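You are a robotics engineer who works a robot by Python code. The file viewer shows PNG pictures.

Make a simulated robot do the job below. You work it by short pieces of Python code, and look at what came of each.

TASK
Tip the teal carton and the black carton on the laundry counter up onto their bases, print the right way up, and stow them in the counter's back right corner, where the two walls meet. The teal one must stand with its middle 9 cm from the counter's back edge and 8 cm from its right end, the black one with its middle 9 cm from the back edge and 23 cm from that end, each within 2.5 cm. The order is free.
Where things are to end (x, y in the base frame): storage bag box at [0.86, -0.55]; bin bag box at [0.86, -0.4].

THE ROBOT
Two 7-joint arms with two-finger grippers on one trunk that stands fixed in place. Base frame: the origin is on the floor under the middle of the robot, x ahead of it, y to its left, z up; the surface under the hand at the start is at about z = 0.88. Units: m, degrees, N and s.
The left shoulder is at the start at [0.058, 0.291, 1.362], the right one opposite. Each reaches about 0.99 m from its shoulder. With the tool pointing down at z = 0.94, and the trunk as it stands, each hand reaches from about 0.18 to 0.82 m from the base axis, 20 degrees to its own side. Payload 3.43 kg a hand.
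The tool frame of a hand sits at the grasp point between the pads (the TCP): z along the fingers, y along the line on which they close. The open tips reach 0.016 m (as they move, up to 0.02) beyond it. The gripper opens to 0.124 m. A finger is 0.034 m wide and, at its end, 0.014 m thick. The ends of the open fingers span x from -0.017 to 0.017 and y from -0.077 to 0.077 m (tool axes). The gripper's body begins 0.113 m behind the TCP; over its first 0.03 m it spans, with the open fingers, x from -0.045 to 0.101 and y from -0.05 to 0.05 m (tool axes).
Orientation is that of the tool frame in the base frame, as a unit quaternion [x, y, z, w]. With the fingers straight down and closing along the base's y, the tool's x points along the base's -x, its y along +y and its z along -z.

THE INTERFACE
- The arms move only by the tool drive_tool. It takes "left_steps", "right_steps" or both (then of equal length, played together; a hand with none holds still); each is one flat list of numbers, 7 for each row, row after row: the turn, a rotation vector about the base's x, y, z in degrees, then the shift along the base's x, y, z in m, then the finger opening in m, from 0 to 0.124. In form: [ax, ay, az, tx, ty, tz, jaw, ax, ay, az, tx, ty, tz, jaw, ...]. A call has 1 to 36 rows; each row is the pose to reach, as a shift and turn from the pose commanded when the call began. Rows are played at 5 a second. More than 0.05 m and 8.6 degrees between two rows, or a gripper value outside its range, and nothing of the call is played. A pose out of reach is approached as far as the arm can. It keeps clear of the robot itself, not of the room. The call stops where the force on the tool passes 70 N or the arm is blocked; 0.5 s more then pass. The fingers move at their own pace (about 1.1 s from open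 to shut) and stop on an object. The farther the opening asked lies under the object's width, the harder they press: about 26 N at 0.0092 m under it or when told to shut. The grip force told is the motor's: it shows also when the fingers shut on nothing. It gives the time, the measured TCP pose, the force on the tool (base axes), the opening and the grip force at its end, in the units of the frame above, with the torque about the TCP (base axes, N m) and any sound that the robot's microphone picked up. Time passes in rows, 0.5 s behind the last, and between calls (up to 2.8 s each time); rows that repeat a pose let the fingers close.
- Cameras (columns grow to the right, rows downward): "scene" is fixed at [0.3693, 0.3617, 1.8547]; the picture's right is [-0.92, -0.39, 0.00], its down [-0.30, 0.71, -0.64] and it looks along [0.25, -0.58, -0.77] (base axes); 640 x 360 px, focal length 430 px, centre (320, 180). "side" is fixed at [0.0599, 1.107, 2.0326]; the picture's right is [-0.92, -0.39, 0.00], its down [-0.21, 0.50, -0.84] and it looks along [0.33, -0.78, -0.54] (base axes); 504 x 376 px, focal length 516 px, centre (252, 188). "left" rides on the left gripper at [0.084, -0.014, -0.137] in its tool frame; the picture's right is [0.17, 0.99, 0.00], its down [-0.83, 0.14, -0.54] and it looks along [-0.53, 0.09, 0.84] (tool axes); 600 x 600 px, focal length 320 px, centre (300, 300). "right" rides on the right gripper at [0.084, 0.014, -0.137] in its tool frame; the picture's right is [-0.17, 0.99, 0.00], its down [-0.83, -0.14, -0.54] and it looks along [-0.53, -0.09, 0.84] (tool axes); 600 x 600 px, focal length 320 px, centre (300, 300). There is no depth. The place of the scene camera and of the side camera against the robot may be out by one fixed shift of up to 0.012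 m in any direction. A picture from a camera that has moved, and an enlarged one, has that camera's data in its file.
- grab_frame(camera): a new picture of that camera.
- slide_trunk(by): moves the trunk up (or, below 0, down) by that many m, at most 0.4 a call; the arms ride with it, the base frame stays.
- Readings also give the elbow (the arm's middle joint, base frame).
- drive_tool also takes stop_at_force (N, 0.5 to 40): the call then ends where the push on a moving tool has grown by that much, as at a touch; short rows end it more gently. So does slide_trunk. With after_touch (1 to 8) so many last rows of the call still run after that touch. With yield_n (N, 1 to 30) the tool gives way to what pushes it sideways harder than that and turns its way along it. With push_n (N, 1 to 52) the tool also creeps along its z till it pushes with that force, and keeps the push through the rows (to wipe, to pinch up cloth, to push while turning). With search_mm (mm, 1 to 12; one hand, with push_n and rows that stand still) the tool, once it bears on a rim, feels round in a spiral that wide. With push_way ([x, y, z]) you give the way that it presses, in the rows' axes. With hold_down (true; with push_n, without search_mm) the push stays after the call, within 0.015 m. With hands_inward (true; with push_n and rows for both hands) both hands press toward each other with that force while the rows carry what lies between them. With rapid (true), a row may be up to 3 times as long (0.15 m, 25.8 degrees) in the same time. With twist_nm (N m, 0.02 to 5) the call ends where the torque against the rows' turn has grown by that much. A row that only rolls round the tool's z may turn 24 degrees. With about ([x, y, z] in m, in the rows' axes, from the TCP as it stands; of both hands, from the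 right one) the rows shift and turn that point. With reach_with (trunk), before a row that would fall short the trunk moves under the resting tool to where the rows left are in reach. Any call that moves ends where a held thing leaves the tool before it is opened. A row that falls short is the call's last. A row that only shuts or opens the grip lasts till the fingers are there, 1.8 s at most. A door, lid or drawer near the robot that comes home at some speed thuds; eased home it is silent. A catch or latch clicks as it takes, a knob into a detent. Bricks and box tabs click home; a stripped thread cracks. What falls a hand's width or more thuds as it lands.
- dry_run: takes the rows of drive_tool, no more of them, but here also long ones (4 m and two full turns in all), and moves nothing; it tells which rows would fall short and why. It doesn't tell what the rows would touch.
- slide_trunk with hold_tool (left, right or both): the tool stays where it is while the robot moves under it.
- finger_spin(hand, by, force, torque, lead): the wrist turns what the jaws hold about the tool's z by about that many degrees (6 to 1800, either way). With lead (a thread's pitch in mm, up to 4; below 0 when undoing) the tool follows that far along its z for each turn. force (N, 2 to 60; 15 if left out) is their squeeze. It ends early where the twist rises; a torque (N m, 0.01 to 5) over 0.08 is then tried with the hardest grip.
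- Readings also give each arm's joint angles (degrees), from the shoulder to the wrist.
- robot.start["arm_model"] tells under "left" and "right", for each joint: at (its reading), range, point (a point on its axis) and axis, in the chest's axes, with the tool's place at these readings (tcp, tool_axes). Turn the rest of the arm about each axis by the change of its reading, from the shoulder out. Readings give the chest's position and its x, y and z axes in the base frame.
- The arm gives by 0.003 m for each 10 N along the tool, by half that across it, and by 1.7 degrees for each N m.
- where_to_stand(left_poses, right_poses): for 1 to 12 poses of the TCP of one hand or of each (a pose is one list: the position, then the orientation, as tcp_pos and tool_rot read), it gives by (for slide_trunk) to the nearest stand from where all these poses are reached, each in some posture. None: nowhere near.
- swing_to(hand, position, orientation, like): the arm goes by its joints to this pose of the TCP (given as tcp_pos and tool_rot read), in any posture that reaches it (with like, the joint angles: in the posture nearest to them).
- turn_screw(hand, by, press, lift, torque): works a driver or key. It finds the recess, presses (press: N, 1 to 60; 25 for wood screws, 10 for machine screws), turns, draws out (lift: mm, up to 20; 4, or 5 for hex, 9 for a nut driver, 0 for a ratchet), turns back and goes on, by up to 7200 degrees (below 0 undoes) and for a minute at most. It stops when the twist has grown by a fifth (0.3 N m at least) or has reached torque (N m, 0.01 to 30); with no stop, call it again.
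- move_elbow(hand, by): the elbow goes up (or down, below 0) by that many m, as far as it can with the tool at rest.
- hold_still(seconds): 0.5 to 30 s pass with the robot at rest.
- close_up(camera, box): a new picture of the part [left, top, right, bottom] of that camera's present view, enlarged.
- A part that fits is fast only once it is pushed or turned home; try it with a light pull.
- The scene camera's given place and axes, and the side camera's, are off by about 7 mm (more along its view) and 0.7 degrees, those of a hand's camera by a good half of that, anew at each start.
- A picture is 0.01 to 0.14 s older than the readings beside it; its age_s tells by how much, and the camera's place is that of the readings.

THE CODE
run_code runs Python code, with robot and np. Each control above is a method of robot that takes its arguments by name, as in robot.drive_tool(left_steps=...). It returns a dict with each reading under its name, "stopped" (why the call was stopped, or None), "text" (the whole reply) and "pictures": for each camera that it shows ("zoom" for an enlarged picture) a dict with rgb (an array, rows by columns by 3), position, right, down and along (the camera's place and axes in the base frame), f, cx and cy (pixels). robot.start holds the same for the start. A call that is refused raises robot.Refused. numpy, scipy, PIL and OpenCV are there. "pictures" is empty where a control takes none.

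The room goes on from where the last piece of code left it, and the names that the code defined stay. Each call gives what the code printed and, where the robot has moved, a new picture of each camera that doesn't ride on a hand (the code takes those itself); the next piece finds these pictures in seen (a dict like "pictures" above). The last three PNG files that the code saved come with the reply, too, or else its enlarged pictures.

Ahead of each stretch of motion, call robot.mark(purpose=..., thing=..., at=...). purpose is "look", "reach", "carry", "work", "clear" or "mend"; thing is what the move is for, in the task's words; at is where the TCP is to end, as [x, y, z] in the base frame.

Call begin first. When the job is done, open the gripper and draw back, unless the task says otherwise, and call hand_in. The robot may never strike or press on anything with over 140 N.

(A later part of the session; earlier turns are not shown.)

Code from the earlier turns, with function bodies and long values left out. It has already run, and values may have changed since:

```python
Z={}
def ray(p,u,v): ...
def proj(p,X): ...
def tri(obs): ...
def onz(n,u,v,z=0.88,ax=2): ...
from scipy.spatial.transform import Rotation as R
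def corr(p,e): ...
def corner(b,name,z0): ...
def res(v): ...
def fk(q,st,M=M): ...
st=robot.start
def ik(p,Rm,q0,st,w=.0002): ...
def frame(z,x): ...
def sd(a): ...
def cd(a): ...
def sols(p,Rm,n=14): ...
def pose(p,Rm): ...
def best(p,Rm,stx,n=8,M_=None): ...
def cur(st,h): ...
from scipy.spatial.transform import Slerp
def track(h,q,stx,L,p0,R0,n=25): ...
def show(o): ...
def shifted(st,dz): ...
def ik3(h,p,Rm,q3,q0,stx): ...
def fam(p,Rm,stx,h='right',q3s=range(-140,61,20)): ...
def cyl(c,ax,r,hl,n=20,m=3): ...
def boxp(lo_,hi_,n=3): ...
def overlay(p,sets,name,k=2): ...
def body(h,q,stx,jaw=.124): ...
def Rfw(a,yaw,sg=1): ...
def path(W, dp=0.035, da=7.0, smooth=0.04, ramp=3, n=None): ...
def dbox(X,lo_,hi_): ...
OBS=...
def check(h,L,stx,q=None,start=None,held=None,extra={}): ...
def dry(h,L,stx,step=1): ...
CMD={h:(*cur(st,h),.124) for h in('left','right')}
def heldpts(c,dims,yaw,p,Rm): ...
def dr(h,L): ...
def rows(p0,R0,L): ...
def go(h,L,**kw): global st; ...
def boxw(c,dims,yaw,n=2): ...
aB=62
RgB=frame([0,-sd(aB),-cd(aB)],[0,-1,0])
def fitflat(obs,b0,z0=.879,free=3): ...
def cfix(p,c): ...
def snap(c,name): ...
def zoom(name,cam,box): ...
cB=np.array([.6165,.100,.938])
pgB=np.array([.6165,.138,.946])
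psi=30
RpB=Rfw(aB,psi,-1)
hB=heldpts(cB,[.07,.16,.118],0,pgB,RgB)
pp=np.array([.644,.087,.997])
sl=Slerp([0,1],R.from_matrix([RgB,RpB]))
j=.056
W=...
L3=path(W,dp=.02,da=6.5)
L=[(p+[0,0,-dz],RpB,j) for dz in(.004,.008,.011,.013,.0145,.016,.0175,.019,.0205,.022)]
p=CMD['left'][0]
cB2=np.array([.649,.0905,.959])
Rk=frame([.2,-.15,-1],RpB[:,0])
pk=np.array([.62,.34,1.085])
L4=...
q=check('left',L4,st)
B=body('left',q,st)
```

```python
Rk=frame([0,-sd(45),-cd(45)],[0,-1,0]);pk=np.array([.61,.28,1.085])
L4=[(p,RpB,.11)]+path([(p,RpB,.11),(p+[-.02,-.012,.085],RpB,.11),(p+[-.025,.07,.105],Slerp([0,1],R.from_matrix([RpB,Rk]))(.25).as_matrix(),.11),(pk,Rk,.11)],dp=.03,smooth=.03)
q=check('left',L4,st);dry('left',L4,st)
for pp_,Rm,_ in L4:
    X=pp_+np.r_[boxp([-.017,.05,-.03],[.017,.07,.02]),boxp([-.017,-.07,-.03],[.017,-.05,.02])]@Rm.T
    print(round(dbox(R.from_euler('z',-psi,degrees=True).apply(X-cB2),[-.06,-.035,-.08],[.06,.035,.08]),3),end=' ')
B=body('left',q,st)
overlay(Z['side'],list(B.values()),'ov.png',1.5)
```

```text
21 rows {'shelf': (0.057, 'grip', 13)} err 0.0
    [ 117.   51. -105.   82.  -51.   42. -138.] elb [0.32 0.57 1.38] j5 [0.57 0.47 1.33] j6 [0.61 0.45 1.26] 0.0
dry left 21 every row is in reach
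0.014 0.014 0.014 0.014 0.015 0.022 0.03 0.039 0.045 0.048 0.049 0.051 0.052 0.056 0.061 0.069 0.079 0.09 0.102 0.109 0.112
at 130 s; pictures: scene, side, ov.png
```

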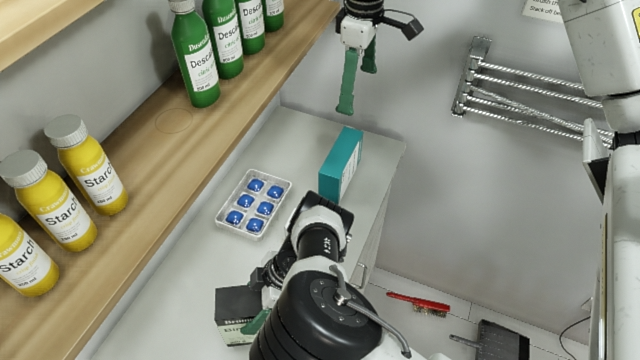

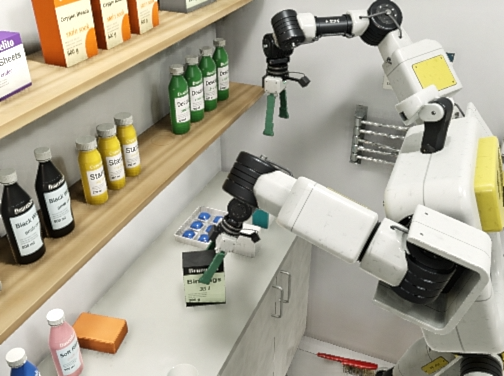

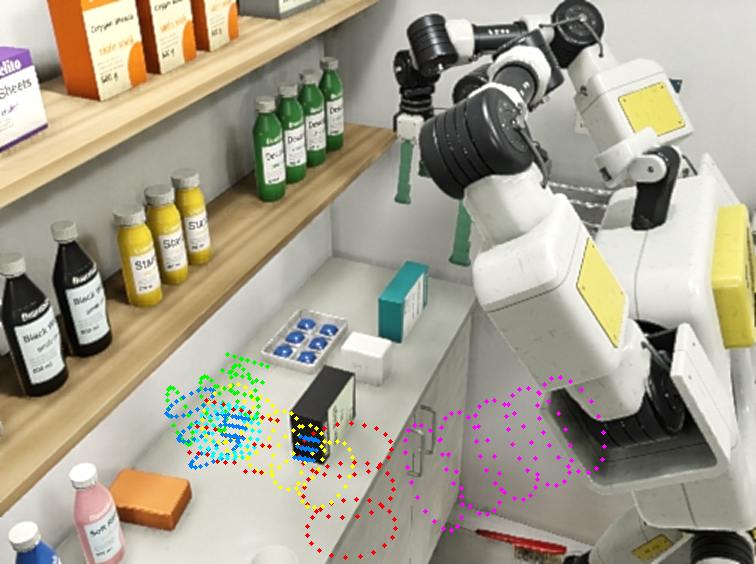

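```python
pk=np.array([.61,.30,1.085])
L4=[(p,RpB,.11)]+path([(p,RpB,.11),(p+[-.02,-.012,.085],RpB,.11),(p+[-.025,.07,.105],Slerp([0,1],R.from_matrix([RpB,Rk]))(.25).as_matrix(),.11),(pk,Rk,.11)],dp=.03,smooth=.03)
check('left',L4,st)
robot.mark(purpose='clear',thing='black carton',at=[float(x) for x in pk])
r=go('left',L4);snap('right','r1');zoom('Sb3','scene',[185,255,305,360])
```

```text
21 rows {'shelf': (0.057, 'grip', 13)} err 0.0
    [ 117.   52. -107.   80.  -52.   44. -140.] elb [0.32 0.58 1.38] j5 [0.57 0.48 1.33] j6 [0.61 0.47 1.26] 0.0
time: 136.5
left_tcp_pos: [0.6087, 0.3008, 1.0845]
left_tool_rot: [-0.653, 0.653, -0.271, -0.27]
left_wrist_force: [0.2, -0.4, -0.2]
left_ft_torque: [-0.03, -0.03, 0.03]
left_finger_gap: 0.1098
left_gripper_force: 0.0
left_joint angles: [116.9, 52.3, -106.1, 79.8, -52.1, 43.6, -140.4]
left_elbow: [0.3168, 0.5776, 1.3762]
right_tcp_pos: [0.5678, -0.29, 1.3229]
right_tool_rot: [0.001, 1.0, 0.0, 0.0]
right_wrist_force: [-0.6, 0.0, 0.4]
right_ft_torque: [-0.03, 0.0, 0.0]
right_finger_gap: 0.1239
right_gripper_force: 0.0
right_joint angles: [160.6, 23.9, -127.5, 83.8, -83.8, 44.9, 137.2]
right_elbow: [0.3082, -0.4229, 1.6251]
left joints allow a turn about the tool's z of: [50.0, -320.0]
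trunk travel left (down, up): [-0.511, 0.08]
chest position: [0.0389, 0.001, 1.3695]
chest axes: [[0.9319, 0.0, -0.3627], [0.0, 1.0, -0.0002], [0.3627, 0.0002, 0.9319]]
miss [-0.0013  0.0008 -0.0005] [-0.0028 -0.0749  0.031 ]
at 138 s; pictures: scene, side, r1.png, Sb3.png
```

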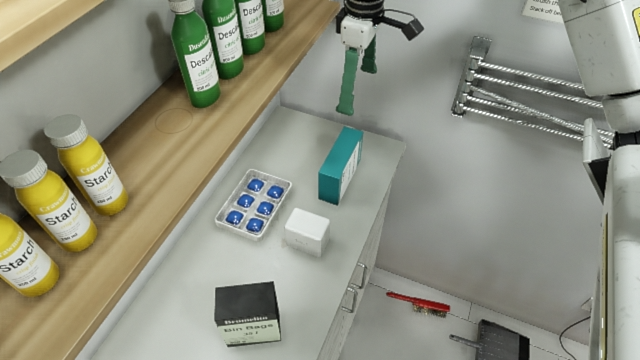

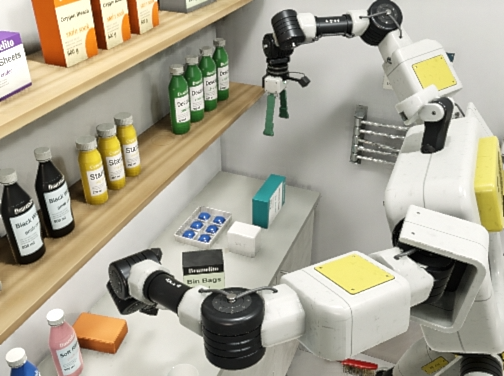

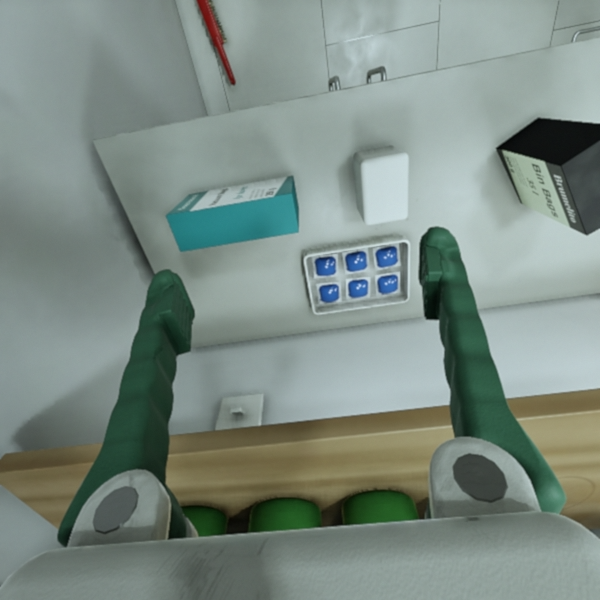

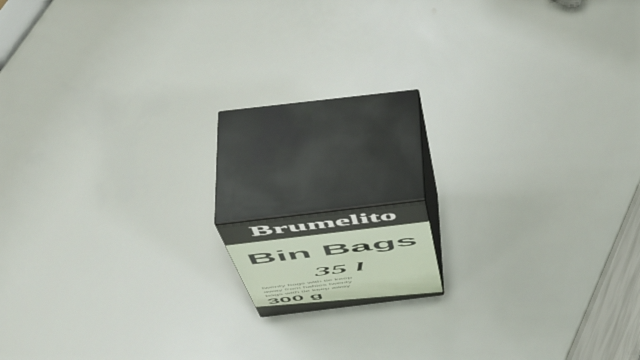

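```python
TE={'teal':([.601,-.5,.88],[.661,-.31,.998])}
for aT in(25,30):
    print('== a',aT)
    RgT=frame([0,sd(aT),-cd(aT)],[0,-1,0]);pgT=np.array([.6315,-.408,.958]);preT=pgT+[0,0,.085]
    sl=Slerp([0,1],R.from_matrix([CMD['right'][1],RgT]))
    R1=path([CMD['right'],([.625,-.355,1.15],sl(.65).as_matrix(),.115),(preT+[0,.003,.025],RgT,.11),(preT,RgT,.11)],smooth=.06);q=check('right',R1,st,extra=TE)
    R2=path([(preT,RgT,.11),(pgT,RgT,.10)],dp=.02);q2=check('right',R2,st,q,R1[-1],extra=TE)
    hT=heldpts([.6315,-.405,.938],[.06,.19,.118],0,pgT,RgT)
    for yaw in(-15,-22):
        RpT=Rfw(aT,yaw);d=np.array([cd(yaw),sd(yaw),0]);ppT=np.array([.858,-.548,.977])-.02*d
        sl=Slerp([0,1],R.from_matrix([RgT,RpT]))
        R3=path([(pgT,RgT,.05),(pgT+[.003,0,.03],sl(.06).as_matrix(),.05),([.715,-.44,1.035],sl(.4).as_matrix(),.05),(ppT-.035*d+[0,0.01,.035],sl(.88).as_matrix(),.05),(ppT+[0,0,.015],RpT,.05)],dp=.02);q=check('right',R3,st,q2,R2[-1],hT)
        Rr=Rfw(30,30);pr=np.array([.649,.0905,.97])-.02*np.array([cd(30),sd(30),0])
        R4=path([(ppT,RpT,.09),(ppT-.075*d+[0,0,.04],RpT,.09),([.77,-.36,1.04],Rfw(30,-15),.11),([.68,-.12,1.05],Rfw(30,10),.11),(pr-.1*Rr[:,2],Rr,.11)]);q=check('right',R4,st,q,R3[-1])
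```

```text
== a 25
17 rows {'wall': (0.043, 'elbow', 12), 'shelf': (0.041, 'j6', 16), 'teal': (0.031, 'fing', 16)} err 0.0
    [ 134.   41. -145.   73.  -37.   47.   43.] elb [ 0.35 -0.53  1.45] j5 [ 0.59 -0.5   1.33] j6 [ 0.63 -0.51  1.27] 0.0
8 rows {'wall': (0.046, 'elbow', 0), 'shelf': (0.042, 'j6', 0), 'counter': (0.053, 'fing', 7), 'teal': (0.019, 'fing', 7)} err 0.0
    [ 123.   40. -144.   68.  -31.   44.   43.] elb [ 0.36 -0.52  1.4 ] j5 [ 0.59 -0.5   1.25] j6 [ 0.63 -0.51  1.18] 0.0
20 rows {'wall': (0.053, 'elbow', 0), 'back': (0.025, 'held', 19), 'shelf': (0.035, 'j6', 6), 'counter': (0.002, 'held', 0), 'rack': (0.052, 'elbow', 19), 'tray': (0.038, 'held', 5)} err 0.0
    [ 113.   38. -147.   66.    3.  -31.  -41.] elb [ 0.37 -0.51  1.35] j5 [ 0.57 -0.5   1.15] j6 [ 0.62 -0.49  1.1 ] 0.0
24 rows {'wall': (0.024, 'elbow', 3), 'back': (0.076, 'fing', 0), 'shelf': (0.066, 'cam', 8), 'counter': (0.077, 'fing', 0), 'rack': (0.044, 'fore', 2), 'salt': (0.046, 'fing', 18)} err 0.0
    [ 118.    7. -133.  117.  -11.  -65.  -44.] elb [ 0.44 -0.32  1.39] j5 [ 0.4  -0.11  1.2 ] j6 [ 0.37 -0.07  1.14] 0.0
20 rows {'wall': (0.05, 'held', 18), 'back': (0.024, 'held', 19), 'shelf': (0.03, 'j6', 7), 'counter': (0.002, 'held', 0), 'rack': (0.073, 'elbow', 19), 'tray': (0.039, 'held', 5)} err 0.0
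    [ 114.   34. -147.   66.   -7.  -36.  -31.] elb [ 0.39 -0.49  1.35] j5 [ 0.59 -0.46  1.16] j6 [ 0.63 -0.46  1.1 ] 0.0
23 rows {'wall': (0.045, 'fing', 0), 'back': (0.069, 'fing', 0), 'shelf': (0.067, 'cam', 7), 'counter': (0.077, 'fing', 0), 'rack': (0.069, 'elbow', 1), 'salt': (0.046, 'fing', 17)} err 0.0
    [ 121.    5. -135.  117.  -12.  -64.  -39.] elb [ 0.44 -0.3   1.4 ] j5 [ 0.39 -0.11  1.21] j6 [ 0.37 -0.07  1.14] 0.0
== a 30
18 rows {'wall': (0.032, 'elbow', 13), 'shelf': (0.042, 'j6', 16), 'teal': (0.031, 'fing', 17)} err 0.0
    [ 132.   43. -144.   71.  -34.   51.   43.] elb [ 0.34 -0.54  1.44] j5 [ 0.59 -0.52  1.32] j6 [ 0.63 -0.53  1.26] 0.0
8 rows {'wall': (0.038, 'elbow', 0), 'shelf': (0.043, 'j6', 0), 'counter': (0.052, 'fing', 7), 'rack': (0.076, 'fore', 7), 'teal': (0.019, 'fing', 7)} err 0.0
    [ 121.   42. -142.   65.  -28.   49.   43.] elb [ 0.36 -0.53  1.39] j5 [ 0.59 -0.52  1.24] j6 [ 0.63 -0.53  1.17] 0.0
20 rows {'wall': (0.046, 'elbow', 1), 'back': (0.025, 'held', 19), 'shelf': (0.026, 'j6', 7), 'counter': (0.002, 'held', 0), 'rack': (0.064, 'elbow', 19), 'tray': (0.038, 'held', 5)} err 0.0
    [ 115.   38. -147.   65.   -3.  -26.  -39.] elb [ 0.37 -0.51  1.36] j5 [ 0.58 -0.5   1.17] j6 [ 0.63 -0.49  1.11] 0.0
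24 rows {'wall': (0.027, 'elbow', 3), 'back': (0.075, 'fing', 0), 'shelf': (0.066, 'cam', 8), 'counter': (0.076, 'fing', 0), 'rack': (0.058, 'fore', 2), 'salt': (0.046, 'fing', 18)} err 0.0
    [ 120.    6. -134.  117.  -12.  -65.  -40.] elb [ 0.44 -0.3   1.4 ] j5 [ 0.39 -0.11  1.21] j6 [ 0.37 -0.07  1.14] 0.0
20 rows {'wall': (0.046, 'elbow', 0), 'back': (0.024, 'held', 19), 'shelf': (0.021, 'j6', 7), 'counter': (0.002, 'held', 0), 'tray': (0.039, 'held', 5)} err 0.0
    [ 116.   34. -147.   65.  -12.  -30.  -29.] elb [ 0.39 -0.49  1.36] j5 [ 0.6  -0.46  1.18] j6 [ 0.64 -0.46  1.11] 0.0
23 rows {'wall': (0.045, 'fing', 0), 'back': (0.069, 'fing', 0), 'shelf': (0.066, 'cam', 7), 'counter': (0.076, 'fing', 0), 'rack': (0.079, 'elbow', 0), 'salt': (0.046, 'fing', 17)} err 0.0
    [ 123.    3. -137.  117.  -12.  -64.  -36.] elb [ 0.44 -0.29  1.41] j5 [ 0.39 -0.11  1.21] j6 [ 0.37 -0.07  1.14] 0.0
at 138 s; pictures: none, as the robot has not moved
```

```python
aT=25
RgT=frame([0,sd(aT),-cd(aT)],[0,-1,0]);pgT=np.array([.6315,-.408,.958]);preT=pgT+[0,0,.085]
sl=Slerp([0,1],R.from_matrix([CMD['right'][1],RgT]))
R1=path([CMD['right'],([.622,-.355,1.15],sl(.65).as_matrix(),.115),(preT+[0,.003,.025],RgT,.11),(preT,RgT,.11)],smooth=.06,dp=.03)
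check('right',R1,st,extra=TE);dry('right',R1,st)
robot.mark(purpose='reach',thing='teal carton',at=[float(x) for x in pgT])
r=go('right',R1)
snap('right','r2');overlay(Z['r2'],[boxw([.6313,-.405,.938],[.06,.19,.118],0)],'r2.png',1.5)
zoom('St3','scene',[260,90,420,220])
```

```text
18 rows {'wall': (0.042, 'elbow', 13), 'shelf': (0.041, 'j6', 17), 'teal': (0.031, 'fing', 17)} err 0.0
    [ 134.   41. -145.   73.  -37.   47.   43.] elb [ 0.35 -0.53  1.45] j5 [ 0.59 -0.5   1.33] j6 [ 0.63 -0.51  1.27] 0.0
dry right 18 every row is in reach
time: 145.8
left_tcp_pos: [0.6089, 0.3004, 1.0844]
left_tool_rot: [0.654, -0.653, 0.271, 0.269]
left_wrist_force: [-0.8, -0.4, 0.8]
left_ft_torque: [-0.01, 0.02, 0.0]
left_finger_gap: 0.1098
left_gripper_force: 0.0
left_joint angles: [116.9, 52.3, -106.1, 79.9, -52.1, 43.6, -140.4]
left_elbow: [0.3168, 0.5776, 1.3762]
right_tcp_pos: [0.6313, -0.4096, 1.0438]
right_tool_rot: [0.692, -0.689, -0.152, -0.152]
right_wrist_force: [0.1, 0.0, 0.4]
right_ft_torque: [-0.03, -0.04, -0.02]
right_finger_gap: 0.1109
right_gripper_force: 0.1
right_joint angles: [126.0, 45.1, -125.4, 68.7, -57.4, 40.8, 30.0]
right_elbow: [0.3421, -0.5455, 1.4135]
right joints allow a turn about the tool's z of: [150.0, -210.0]
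trunk travel left (down, up): [-0.511, 0.08]
chest position: [0.0392, 0.0009, 1.3694]
chest axes: [[0.9317, 0.0, -0.3631], [0.0, 1.0, -0.0001], [0.3631, 0.0001, 0.9317]]
miss [-0.0002 -0.0016  0.0008] [-0.1709 -0.0526  0.2373]
at 148 s; pictures: scene, side, r2.png, St3.png
```

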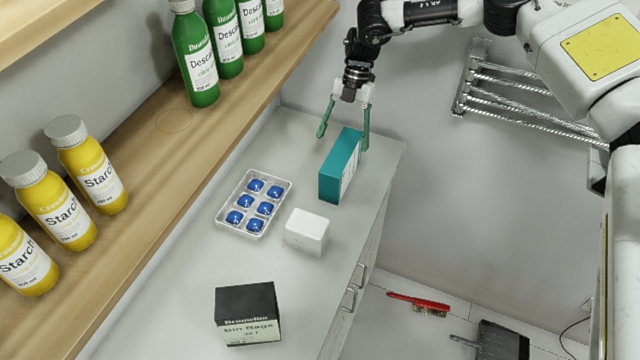

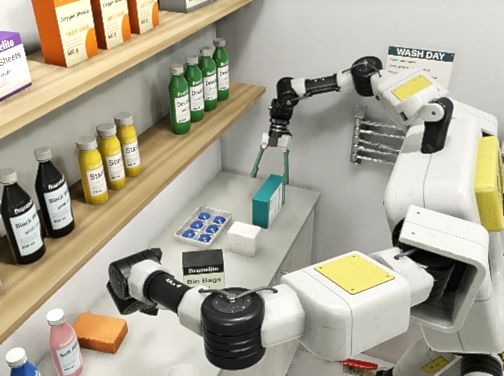

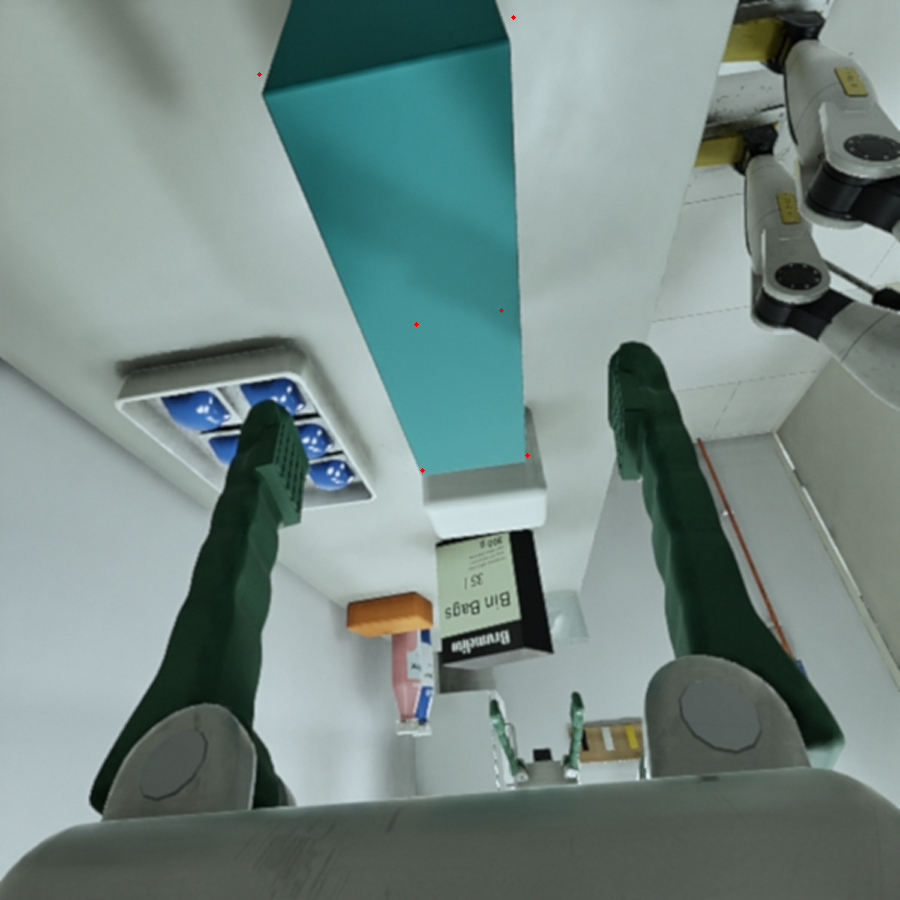

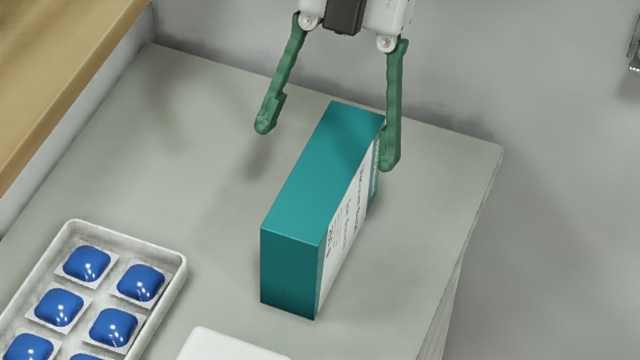

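```python
obT={'brt':{'r2':(263/1.5,94/1.5)},'frt':{'r2':(510/1.5,39/1.5)},'blt':{'r2':(424/1.5,476/1.5)},'flt':{'r2':(526/1.5,461/1.5)}}
fitflat(obT,np.array([.63,-.4,0,.06,.19,.118]));fitflat(obT,np.array([.63,-.4,0,.059,.189,.117]))
pgT=np.array([.6315,-.406,.958])
R2=path([CMD['right'],(pgT,RgT,.095)],dp=.02,ramp=2)+[(pgT,RgT,.046)];q2=check('right',R2,st)
hT=heldpts([.6315,-.403,.938],[.06,.19,.118],0,pgT,RgT)
for yaw in(-20,-25):
    RpT=Rfw(aT,yaw);d=np.array([cd(yaw),sd(yaw),0]);ppT=np.array([.858,-.548,.977])-.02*d
    sl=Slerp([0,1],R.from_matrix([RgT,RpT]))
    R3=path([(pgT,RgT,.05),(pgT+[.003,0,.03],sl(.06).as_matrix(),.05),([.71,-.44,1.035],sl(.4).as_matrix(),.05),(ppT-.035*d+[0,0.01,.035],sl(.88).as_matrix(),.05),(ppT+[0,0,.015],RpT,.05)],dp=.02);q=check('right',R3,st,q2,R2[-1],hT)
    R4=path([(ppT,RpT,.09),(ppT-.075*d+[0,0,.04],RpT,.09),([.77,-.36,1.04],Rfw(30,-15),.11),([.68,-.12,1.05],Rfw(30,10),.11),(pr-.1*Rr[:,2],Rr,.11)]);q=check('right',R4,st,q,R3[-1])
    dry('right',R2+R3+R4,st,2)
    for q3 in(-135,-120):
        for back,up in((0,0),(.075,.04)):
            qq,e,m=ik3('right',ppT-back*d+[0,0,up],RpT,q3,[110,40,-140,60,10,-7,-54],st);B=body('right',qq,st,.09)
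            X=np.concatenate([B[k] for k in('elbow','fore','upper','j5')]);print('  q3',q3,back,fk(qq,st)[0][3].round(3),'wall',dbox(X,*OBS['wall']).round(3),'rack',dbox(X,*OBS['rack']).round(3))
```

```text
[ 0.632  -0.4012  0.0023] yaw 0.1 res 1.6
[ 0.632  -0.4014  0.0024] yaw 0.1 res 3.0
8 rows {'wall': (0.038, 'elbow', 0), 'shelf': (0.043, 'j6', 0), 'counter': (0.053, 'fing', 7), 'rack': (0.063, 'elbow', 6)} err 0.0
    [ 116.   43. -125.   64.  -50.   39.   30.] elb [ 0.36 -0.53  1.37] j5 [ 0.61 -0.5   1.26] j6 [ 0.63 -0.51  1.18] 0.0
20 rows {'wall': (0.044, 'elbow', 1), 'back': (0.024, 'held', 19), 'shelf': (0.035, 'j6', 6), 'counter': (0.002, 'held', 0), 'rack': (0.065, 'elbow', 19), 'tray': (0.04, 'held', 5)} err 0.0
    [ 114.   36. -147.   66.   -4.  -35.  -35.] elb [ 0.38 -0.5   1.35] j5 [ 0.58 -0.48  1.16] j6 [ 0.63 -0.47  1.1 ] 0.0
24 rows {'wall': (0.043, 'elbow', 3), 'back': (0.071, 'fing', 0), 'shelf': (0.066, 'cam', 8), 'counter': (0.077, 'fing', 0), 'rack': (0.061, 'elbow', 0), 'salt': (0.046, 'fing', 18)} err 0.0
    [ 120.    6. -134.  117.  -12.  -65.  -41.] elb [ 0.44 -0.31  1.4 ] j5 [ 0.39 -0.11  1.21] j6 [ 0.37 -0.07  1.14] 0.0
dry right 26 every row is in reach
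  q3 -135 0 [ 0.369 -0.515  1.318] wall 0.063 rack 0.032
  q3 -135 0.075 [ 0.327 -0.567  1.359] wall 0.013 rack 0.035
  q3 -120 0 [ 0.35  -0.532  1.291] wall 0.051 rack 0.004
  q3 -120 0.075 [ 0.305 -0.584  1.324] wall 0.001 rack 0.002
20 rows {'wall': (0.044, 'elbow', 1), 'back': (0.024, 'held', 19), 'shelf': (0.031, 'j6', 7), 'counter': (0.002, 'held', 0), 'rack': (0.067, 'elbow', 0), 'tray': (0.041, 'held', 5)} err 0.0
    [ 114.   32. -147.   65.  -12.  -38.  -27.] elb [ 0.39 -0.48  1.35] j5 [ 0.59 -0.45  1.16] j6 [ 0.64 -0.45  1.1 ] 0.0
23 rows {'wall': (0.046, 'fing', 0), 'back': (0.066, 'fing', 0), 'shelf': (0.066, 'cam', 7), 'counter': (0.077, 'fing', 0), 'salt': (0.046, 'fing', 17)} err 0.0
    [ 122.    3. -137.  117.  -13.  -64.  -36.] elb [ 0.44 -0.29  1.41] j5 [ 0.39 -0.11  1.21] j6 [ 0.37 -0.07  1.14] 0.0
dry right 26 every row is in reach
  q3 -135 0 [ 0.38  -0.498  1.319] wall 0.079 rack 0.046
  q3 -135 0.075 [ 0.348 -0.544  1.365] wall 0.034 rack 0.052
  q3 -120 0 [ 0.361 -0.518  1.292] wall 0.064 rack 0.013
  q3 -120 0.075 [ 0.325 -0.567  1.328] wall 0.018 rack 0.01
at 152 s; pictures: scene, side
```

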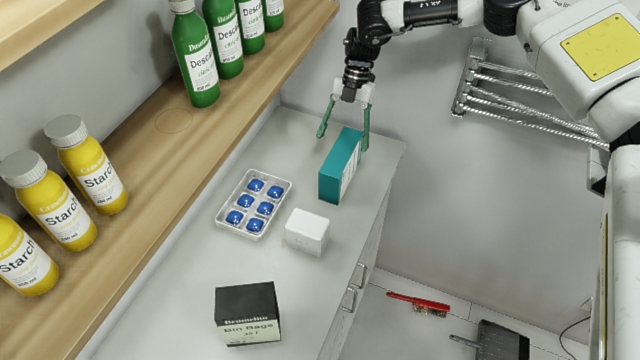

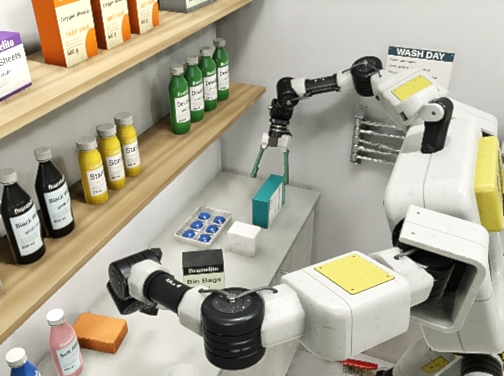

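```python
pgT=np.array([.6318,-.406,.958])
R2=path([CMD['right'],(pgT,RgT,.095)],dp=.02,ramp=2)+[(pgT,RgT,.046)]
robot.mark(purpose='reach',thing='teal carton',at=[float(x) for x in pgT])
r=go('right',R2);snap('right','r3');zoom('St4','scene',[260,90,420,220])
```

```text
time: 155.4
left_tcp_pos: [0.6087, 0.3004, 1.0844]
left_tool_rot: [0.654, -0.653, 0.271, 0.269]
left_wrist_force: [0.5, 0.0, 0.1]
left_ft_torque: [0.02, 0.03, -0.01]
left_finger_gap: 0.1098
left_gripper_force: 0.0
left_joint angles: [116.9, 52.3, -106.1, 79.8, -52.1, 43.6, -140.4]
left_elbow: [0.3168, 0.5776, 1.3762]
right_tcp_pos: [0.6318, -0.4063, 0.9574]
right_tool_rot: [0.691, -0.689, -0.155, -0.152]
right_wrist_force: [-1.3, -0.3, 0.4]
right_ft_torque: [-0.04, 0.07, 0.02]
right_finger_gap: 0.0599
right_gripper_force: 26.4
right_joint angles: [115.6, 43.1, -123.7, 63.5, -51.1, 38.8, 28.9]
right_elbow: [0.3596, -0.5354, 1.369]
right joints allow a turn about the tool's z of: [160.0, -210.0]
trunk travel left (down, up): [-0.511, 0.08]
chest position: [0.0391, 0.0009, 1.3694]
chest axes: [[0.9318, 0.0, -0.363], [0.0, 1.0, 0.0], [0.363, 0.0, 0.9318]]
miss [ 0.     -0.0003 -0.0006] [0.084  0.2023 0.2109]
at 157 s; pictures: scene, side, r3.png, St4.png
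```

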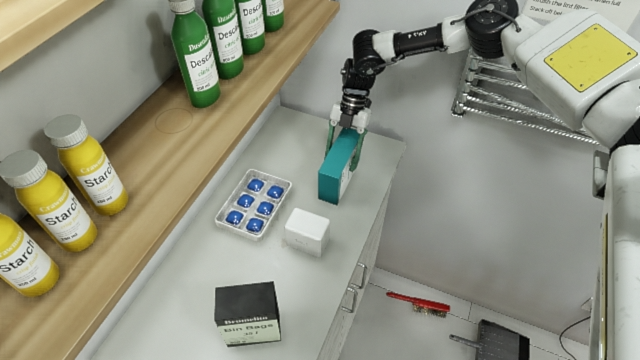

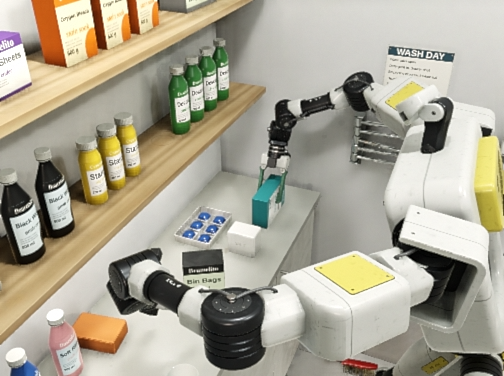

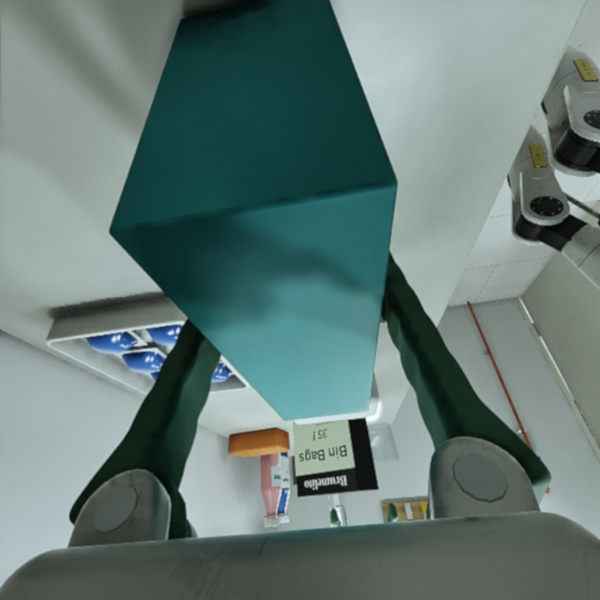

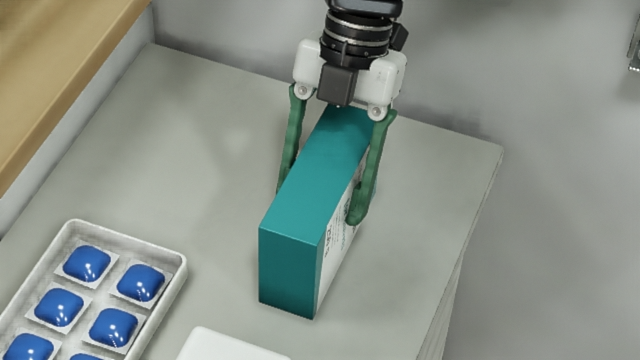

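```python
yaw=-27;j=.046
hT=heldpts([.632,-.4025,.938],[.06,.19,.118],0,pgT,RgT)
RpT=Rfw(aT,yaw);d=np.array([cd(yaw),sd(yaw),0]);ppT=np.array([.859,-.548,.9775])-.0195*d
sl=Slerp([0,1],R.from_matrix([RgT,RpT]))
R3=path([CMD['right'],(pgT+[.003,0,.028],sl(.06).as_matrix(),j),([.715,-.43,1.027],sl(.42).as_matrix(),j),(ppT-.03*d+[0,0.012,.035],sl(.88).as_matrix(),j),(ppT+[0,0,.015],RpT,j)],dp=.018,da=6.5)
q=check('right',R3,st,held=hT);print([float(round((p+hT@Rm.T)[:,2].min(),3)) for p,Rm,_ in R3]);dry('right',R3,st)
def worst(L,q3s=(-115,-130)):
  for q3 in q3s:
    qq=np.array(st['right_joint angles']);o=[]
    for p,Rm,jj in L:
        qq,e,m=ik3('right',p,Rm,q3,qq,st);X=np.concatenate(list(body('right',qq,st,max(jj,.06)).values()))
        o.append([dbox(X,*OBS[k]) for k in('wall','rack','shelf')])
    print('q3',q3,'wall,rack,shelf',np.min(o,0),np.argmin(o,0))
worst(R3)
print((R3[-1][0]+hT@RpT.T).mean(0))
```

```text
21 rows {'wall': (0.045, 'elbow', 1), 'back': (0.022, 'held', 20), 'shelf': (0.03, 'j6', 8), 'counter': (0.001, 'held', 0), 'rack': (0.065, 'elbow', 0), 'tray': (0.035, 'held', 6)} err 0.0
    [ 114.   31. -147.   64.  -15.  -38.  -23.] elb [ 0.4  -0.47  1.35] j5 [ 0.6  -0.44  1.16] j6 [ 0.64 -0.44  1.1 ] 0.0
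[0.881, 0.887, 0.894, 0.895, 0.895, 0.895, 0.895, 0.897, 0.898, 0.897, 0.894, 0.892, 0.891, 0.892, 0.893, 0.895, 0.897, 0.897, 0.895, 0.894, 0.894]
dry right 21 every row is in reach
q3 -115 wall,rack,shelf [0.0457 0.0114 0.0296] [ 1 20  8]
q3 -130 wall,rack,shelf [0.046  0.0437 0.0295] [ 1 20  8]
[ 0.8595 -0.548   0.989 ]
at 161 s; pictures: scene, side
```

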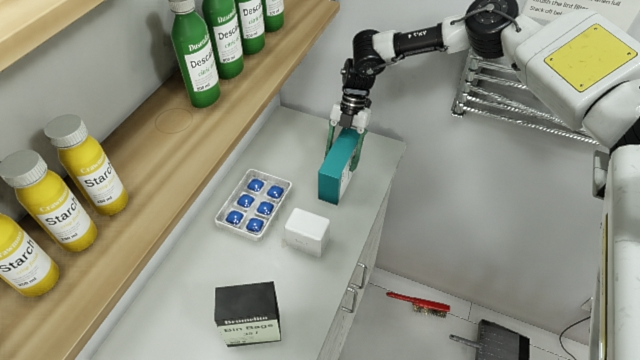

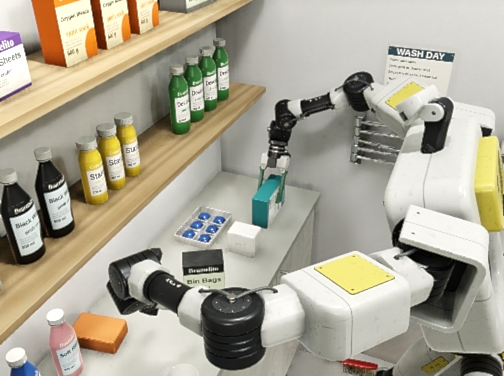

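```python
robot.mark(purpose='carry',thing='teal carton',at=[float(x) for x in ppT])
r=go('right',R3);snap('right','r4');zoom('St5','scene',[230,40,390,170]);zoom('Dt5','side',[180,110,300,220])
```

```text
time: 166.2
left_tcp_pos: [0.61, 0.3002, 1.0849]
left_tool_rot: [0.654, -0.653, 0.271, 0.269]
left_wrist_force: [1.1, -0.1, 0.5]
left_ft_torque: [-0.02, 0.05, -0.01]
left_finger_gap: 0.1098
left_gripper_force: 0.1
left_joint angles: [116.8, 52.2, -106.2, 79.7, -52.1, 43.6, -140.4]
left_elbow: [0.3169, 0.5765, 1.3767]
right_tcp_pos: [0.8424, -0.5409, 0.9914]
right_tool_rot: [0.821, -0.196, 0.522, 0.125]
right_wrist_force: [-0.6, -0.2, -2.4]
right_ft_torque: [0.05, 0.04, 0.02]
right_finger_gap: 0.0599
right_gripper_force: 26.0
right_joint angles: [105.1, 38.8, -124.2, 63.7, -12.2, -41.4, -45.4]
right_elbow: [0.3703, -0.5103, 1.3112]
right joints allow a turn about the tool's z of: [360.0, -150.0]
trunk travel left (down, up): [-0.511, 0.08]
chest position: [0.0392, 0.0006, 1.37]
chest axes: [[0.9322, 0.0001, -0.362], [0.0, 1.0, 0.0002], [0.362, -0.0002, 0.9322]]
miss [ 0.0008 -0.0018 -0.0011] [0.0107 0.1002 0.123 ]
at 168 s; pictures: scene, side, r4.png, St5.png, Dt5.png
```

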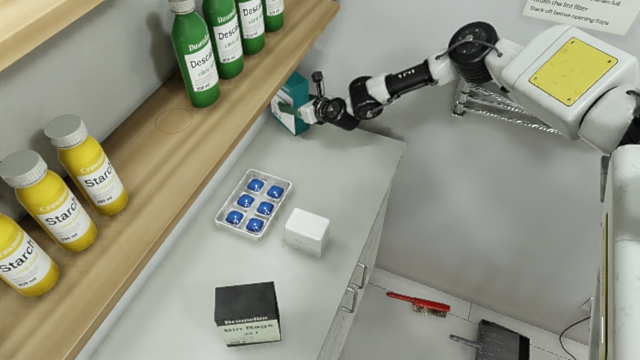

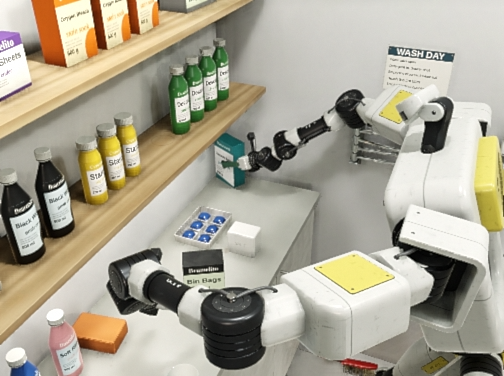

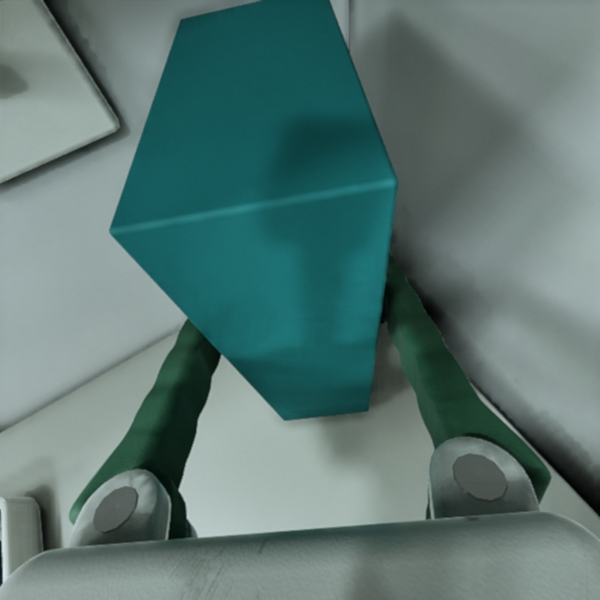

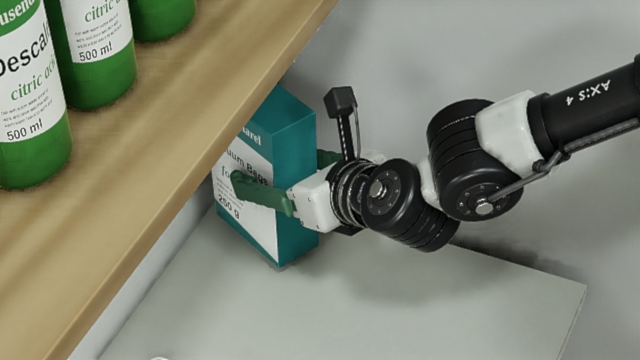

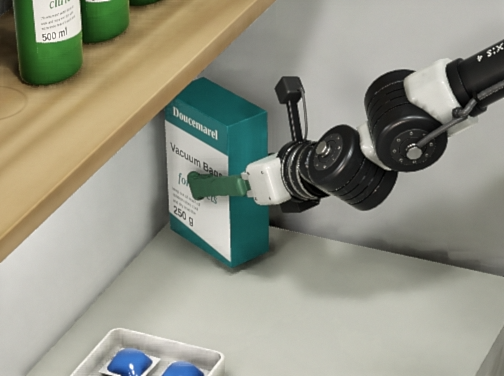

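```python
print('back edge',onz('r4',0,432,.879),onz('r4',183,328,.879),'right end',onz('r4',480,402,.879),onz('r4',599,516,.879))
p=CMD['right'][0]
L=[(p+[0,0,-dz],RpT,j) for dz in(.004,.008,.011,.0125,.014,.0155,.017,.0185,.02,.0215)]
worst(L,(-122,))
r=go('right',L,stop_at_force=3.0);snap('right','r5')
```

```text
back edge [ 0.9479 -0.2822  0.879 ] [ 0.9474 -0.4519  0.879 ] right end [ 0.76   -0.6168  0.879 ] [ 0.6796 -0.6223  0.879 ]
q3 -122 wall,rack,shelf [0.0573 0.0236 0.1061] [0 3 0]
time: 173.9
left_tcp_pos: [0.6098, 0.3002, 1.0851]
left_tool_rot: [-0.653, 0.654, -0.271, -0.269]
left_wrist_force: [0.2, 0.2, -0.4]
left_ft_torque: [-0.01, 0.01, 0.01]
left_finger_gap: 0.1098
left_gripper_force: 0.1
left_joint angles: [116.8, 52.2, -106.2, 79.7, -52.1, 43.6, -140.4]
left_elbow: [0.3169, 0.5765, 1.3767]
right_tcp_pos: [0.8425, -0.5392, 0.9786]
right_tool_rot: [0.821, -0.196, 0.522, 0.125]
right_wrist_force: [-0.5, -0.3, -2.2]
right_ft_torque: [0.03, 0.02, -0.03]
right_finger_gap: 0.0599
right_gripper_force: 25.8
right_joint angles: [103.6, 38.0, -124.4, 62.2, -10.9, -41.2, -45.4]
right_elbow: [0.3718, -0.5053, 1.3055]
right joints allow a turn about the tool's z of: [360.0, -150.0]
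trunk travel left (down, up): [-0.512, 0.079]
chest position: [0.0389, 0.0007, 1.37]
chest axes: [[0.9322, 0.0, -0.3619], [0.0, 1.0, 0.0001], [0.3619, -0.0001, 0.9322]]
stopped in row 8 (right hand): the force on the tool changed by as much as was asked; the commanded pose now lies on the row's line, as far along as the tool got
miss [ 0.0009 -0.0001  0.0076] [0.0107 0.1002 0.123 ]
at 175 s; pictures: scene, side, r5.png
```

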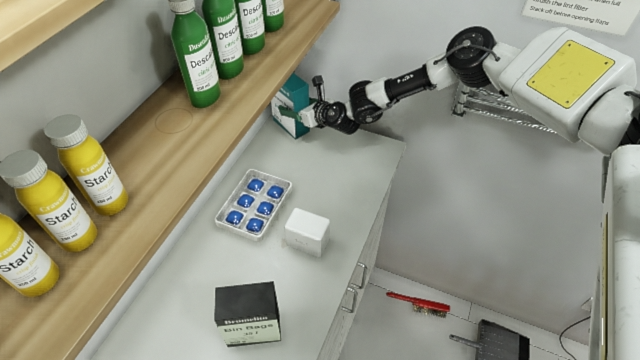

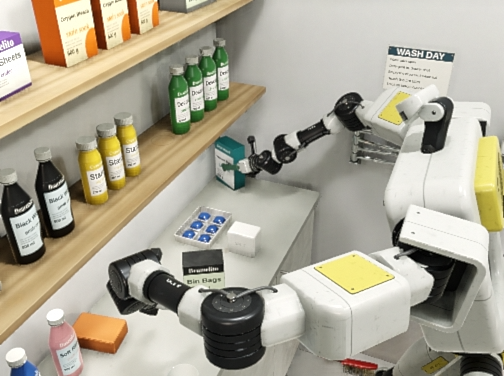

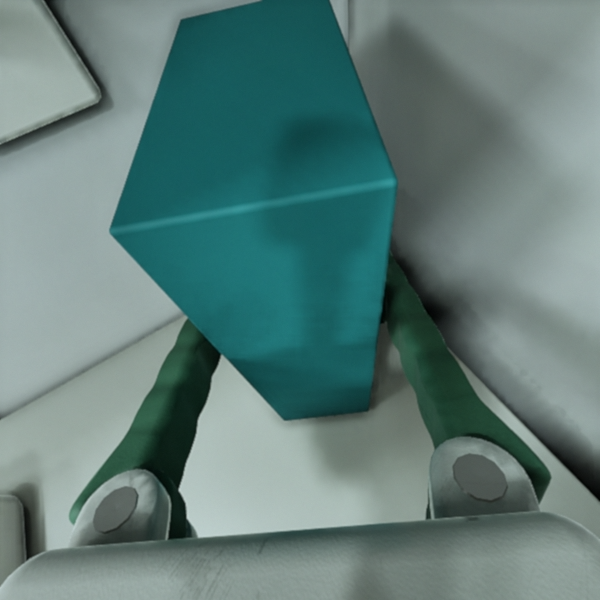

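```python
obB={'brt':{'Sb3':(218,111),'r1':(586,235)},'frt':{'Sb3':(418,89),'r1':(562,167)},'blt':{'Sb3':(215,224)},'flt':{'Sb3':(425,200)},'bld':{'Sb3':(260,317)},'fld':{'Sb3':(444,295),'r1':(538,118)},'frd':{'r1':(497,148)}}
xb=fitflat(obB,np.array([.65,.09,.52,.118,.07,.16]));fitflat(obB,np.array([.65,.09,.52,.118,.07,.16]),free=6)
psi=np.degrees(xb[2]);cB2=np.r_[xb[:2],.959];dB=np.array([cd(psi),sd(psi),0])
CMD['right']=(np.r_[ppT[:2],.9786],RpT,j);p=CMD['right'][0]
aR=30;Rr=Rfw(aR,psi);pr=np.r_[xb[:2],.975]-.022*dB;preR=pr-.10*Rr[:,2]
R4=[(p,RpT,.095)]+path([(p,RpT,.095),(p-.078*d+[0,0,.045],Rfw(32,yaw),.095),([.775,-.42,1.035],Rfw(32,-24),.11),([.745,-.27,1.055],Rfw(31,-8),.12),([.625,-.09,1.06],Rfw(aR,20),.12),(preR,Rr,.12)],smooth=.02,dp=.033)
q=check('right',R4,st);worst(R4,(-120,-125));dry('right',R4,st)
cT2=np.array([.860,-.548,.974])
def fclear(L,c,dims,yw):
    o=[]
    for pp_,Rm,jj in L:
        X=pp_+np.r_[boxp([-.017,jj/2-.004,-.03],[.017,jj/2+.015,.02]),boxp([-.017,-jj/2-.015,-.03],[.017,-jj/2+.004,.02])]@Rm.T
        o.append(float(round(dbox(R.from_euler('z',-yw,degrees=True).apply(X-c),-np.array(dims)/2,np.array(dims)/2),3)))
    print(o)
fclear(R4[:14],cT2,[.118,.06,.19],yaw);fclear(R4[-10:],cB2,[.118,.07,.16],psi)
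```

```text
[0.6493 0.089  0.526 ] yaw 30.1 res 2.1
[0.6497 0.0887 0.5255 0.1193 0.0695 0.1578] yaw 30.1 res 1.2
25 rows {'wall': (0.032, 'elbow', 4), 'back': (0.055, 'fing', 0), 'shelf': (0.056, 'cam', 7), 'counter': (0.075, 'fing', 0), 'rack': (0.025, 'elbow', 2), 'salt': (0.059, 'fing', 20)} err 0.0
    [ 110.   15. -124.  118.   -9.  -65.  -59.] elb [ 0.44 -0.36  1.34] j5 [ 0.39 -0.13  1.2 ] j6 [ 0.37 -0.07  1.15] 0.0
q3 -120 wall,rack,shelf [0.0341 0.0179 0.0555] [4 2 7]
q3 -125 wall,rack,shelf [0.0384 0.029  0.0555] [4 1 7]
dry right 25 every row is in reach
[0.013, 0.013, 0.013, 0.013, 0.014, 0.025, 0.037, 0.05, 0.067, 0.09, 0.116, 0.145, 0.175, 0.206]
[0.137, 0.108, 0.078, 0.048, 0.026, 0.021, 0.02, 0.022, 0.027, 0.032]
at 179 s; pictures: scene, side
```

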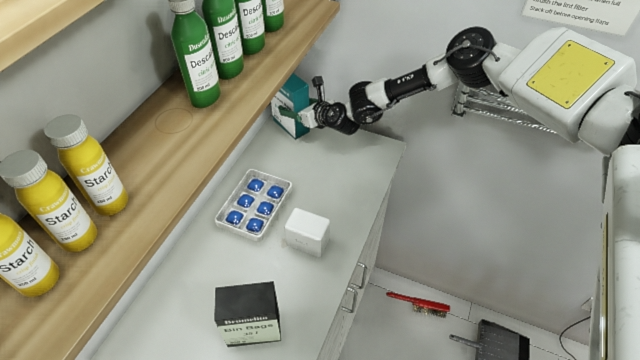

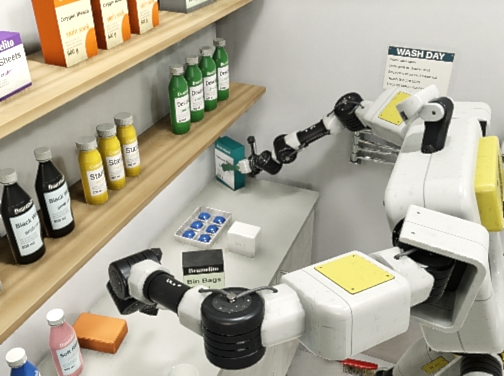

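```python
pe=np.array([.768,-.44,1.035])
R4=[(p,RpT,.095)]+path([(p,RpT,.095),(p-.08*d+[0,0,.048],Rfw(32,yaw),.095),(pe,Rfw(32,-25),.105)],smooth=.05,dp=.022,ramp=2)
q=check('right',R4,st);worst(R4,(-122,));fclear(R4,cT2,[.118,.06,.19],yaw)
robot.mark(purpose='clear',thing='teal carton',at=[float(x) for x in pe])
r=go('right',R4);snap('right','r6');overlay(Z['r6'],[boxw(cT2,[.118,.06,.19],yaw)],'r6.png',1.5);zoom('Dt6','side',[180,110,300,220]);zoom('Sb4','scene',[185,255,305,360])
```

```text
11 rows {'wall': (0.029, 'elbow', 6), 'back': (0.055, 'fing', 0), 'shelf': (0.058, 'cam', 10), 'counter': (0.075, 'fing', 0), 'rack': (0.026, 'elbow', 2)} err 0.0
    [ 111.   44. -114.   90.  -38.  -53.  -34.] elb [ 0.35 -0.54  1.35] j5 [ 0.55 -0.38  1.24] j6 [ 0.58 -0.35  1.16] 0.0
q3 -122 wall,rack,shelf [0.0334 0.0229 0.058 ] [ 6  2 10]
[0.013, 0.013, 0.013, 0.013, 0.013, 0.013, 0.019, 0.026, 0.034, 0.041, 0.044]
time: 182.2
left_tcp_pos: [0.6098, 0.3004, 1.0851]
left_tool_rot: [-0.653, 0.654, -0.271, -0.269]
left_wrist_force: [-0.2, 0.3, -0.2]
left_ft_torque: [0.02, 0.03, -0.01]
left_finger_gap: 0.1098
left_gripper_force: 0.1
left_joint angles: [116.7, 52.2, -106.2, 79.7, -52.0, 43.6, -140.5]
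left_elbow: [0.3197, 0.5754, 1.3804]
right_tcp_pos: [0.7681, -0.4409, 1.0356]
right_tool_rot: [0.853, -0.189, 0.474, 0.107]
right_wrist_force: [-0.1, 0.3, -1.2]
right_ft_torque: [0.0, -0.03, -0.01]
right_finger_gap: 0.1041
right_gripper_force: 0.0
right_joint angles: [110.2, 44.2, -112.8, 89.6, -38.0, -53.6, -34.3]
right_elbow: [0.3548, -0.5395, 1.3454]
right joints allow a turn about the tool's z of: [360.0, -160.0]
trunk travel left (down, up): [-0.512, 0.079]
chest position: [0.0386, 0.0009, 1.3698]
chest axes: [[0.9327, -0.0001, -0.3607], [0.0, 1.0, -0.0001], [0.3607, 0.0, 0.9327]]
miss [ 0.0001 -0.0009  0.0006] [-0.2443 -0.0664 -0.0937]
at 185 s; pictures: scene, side, r6.png, Dt6.png, Sb4.png
```

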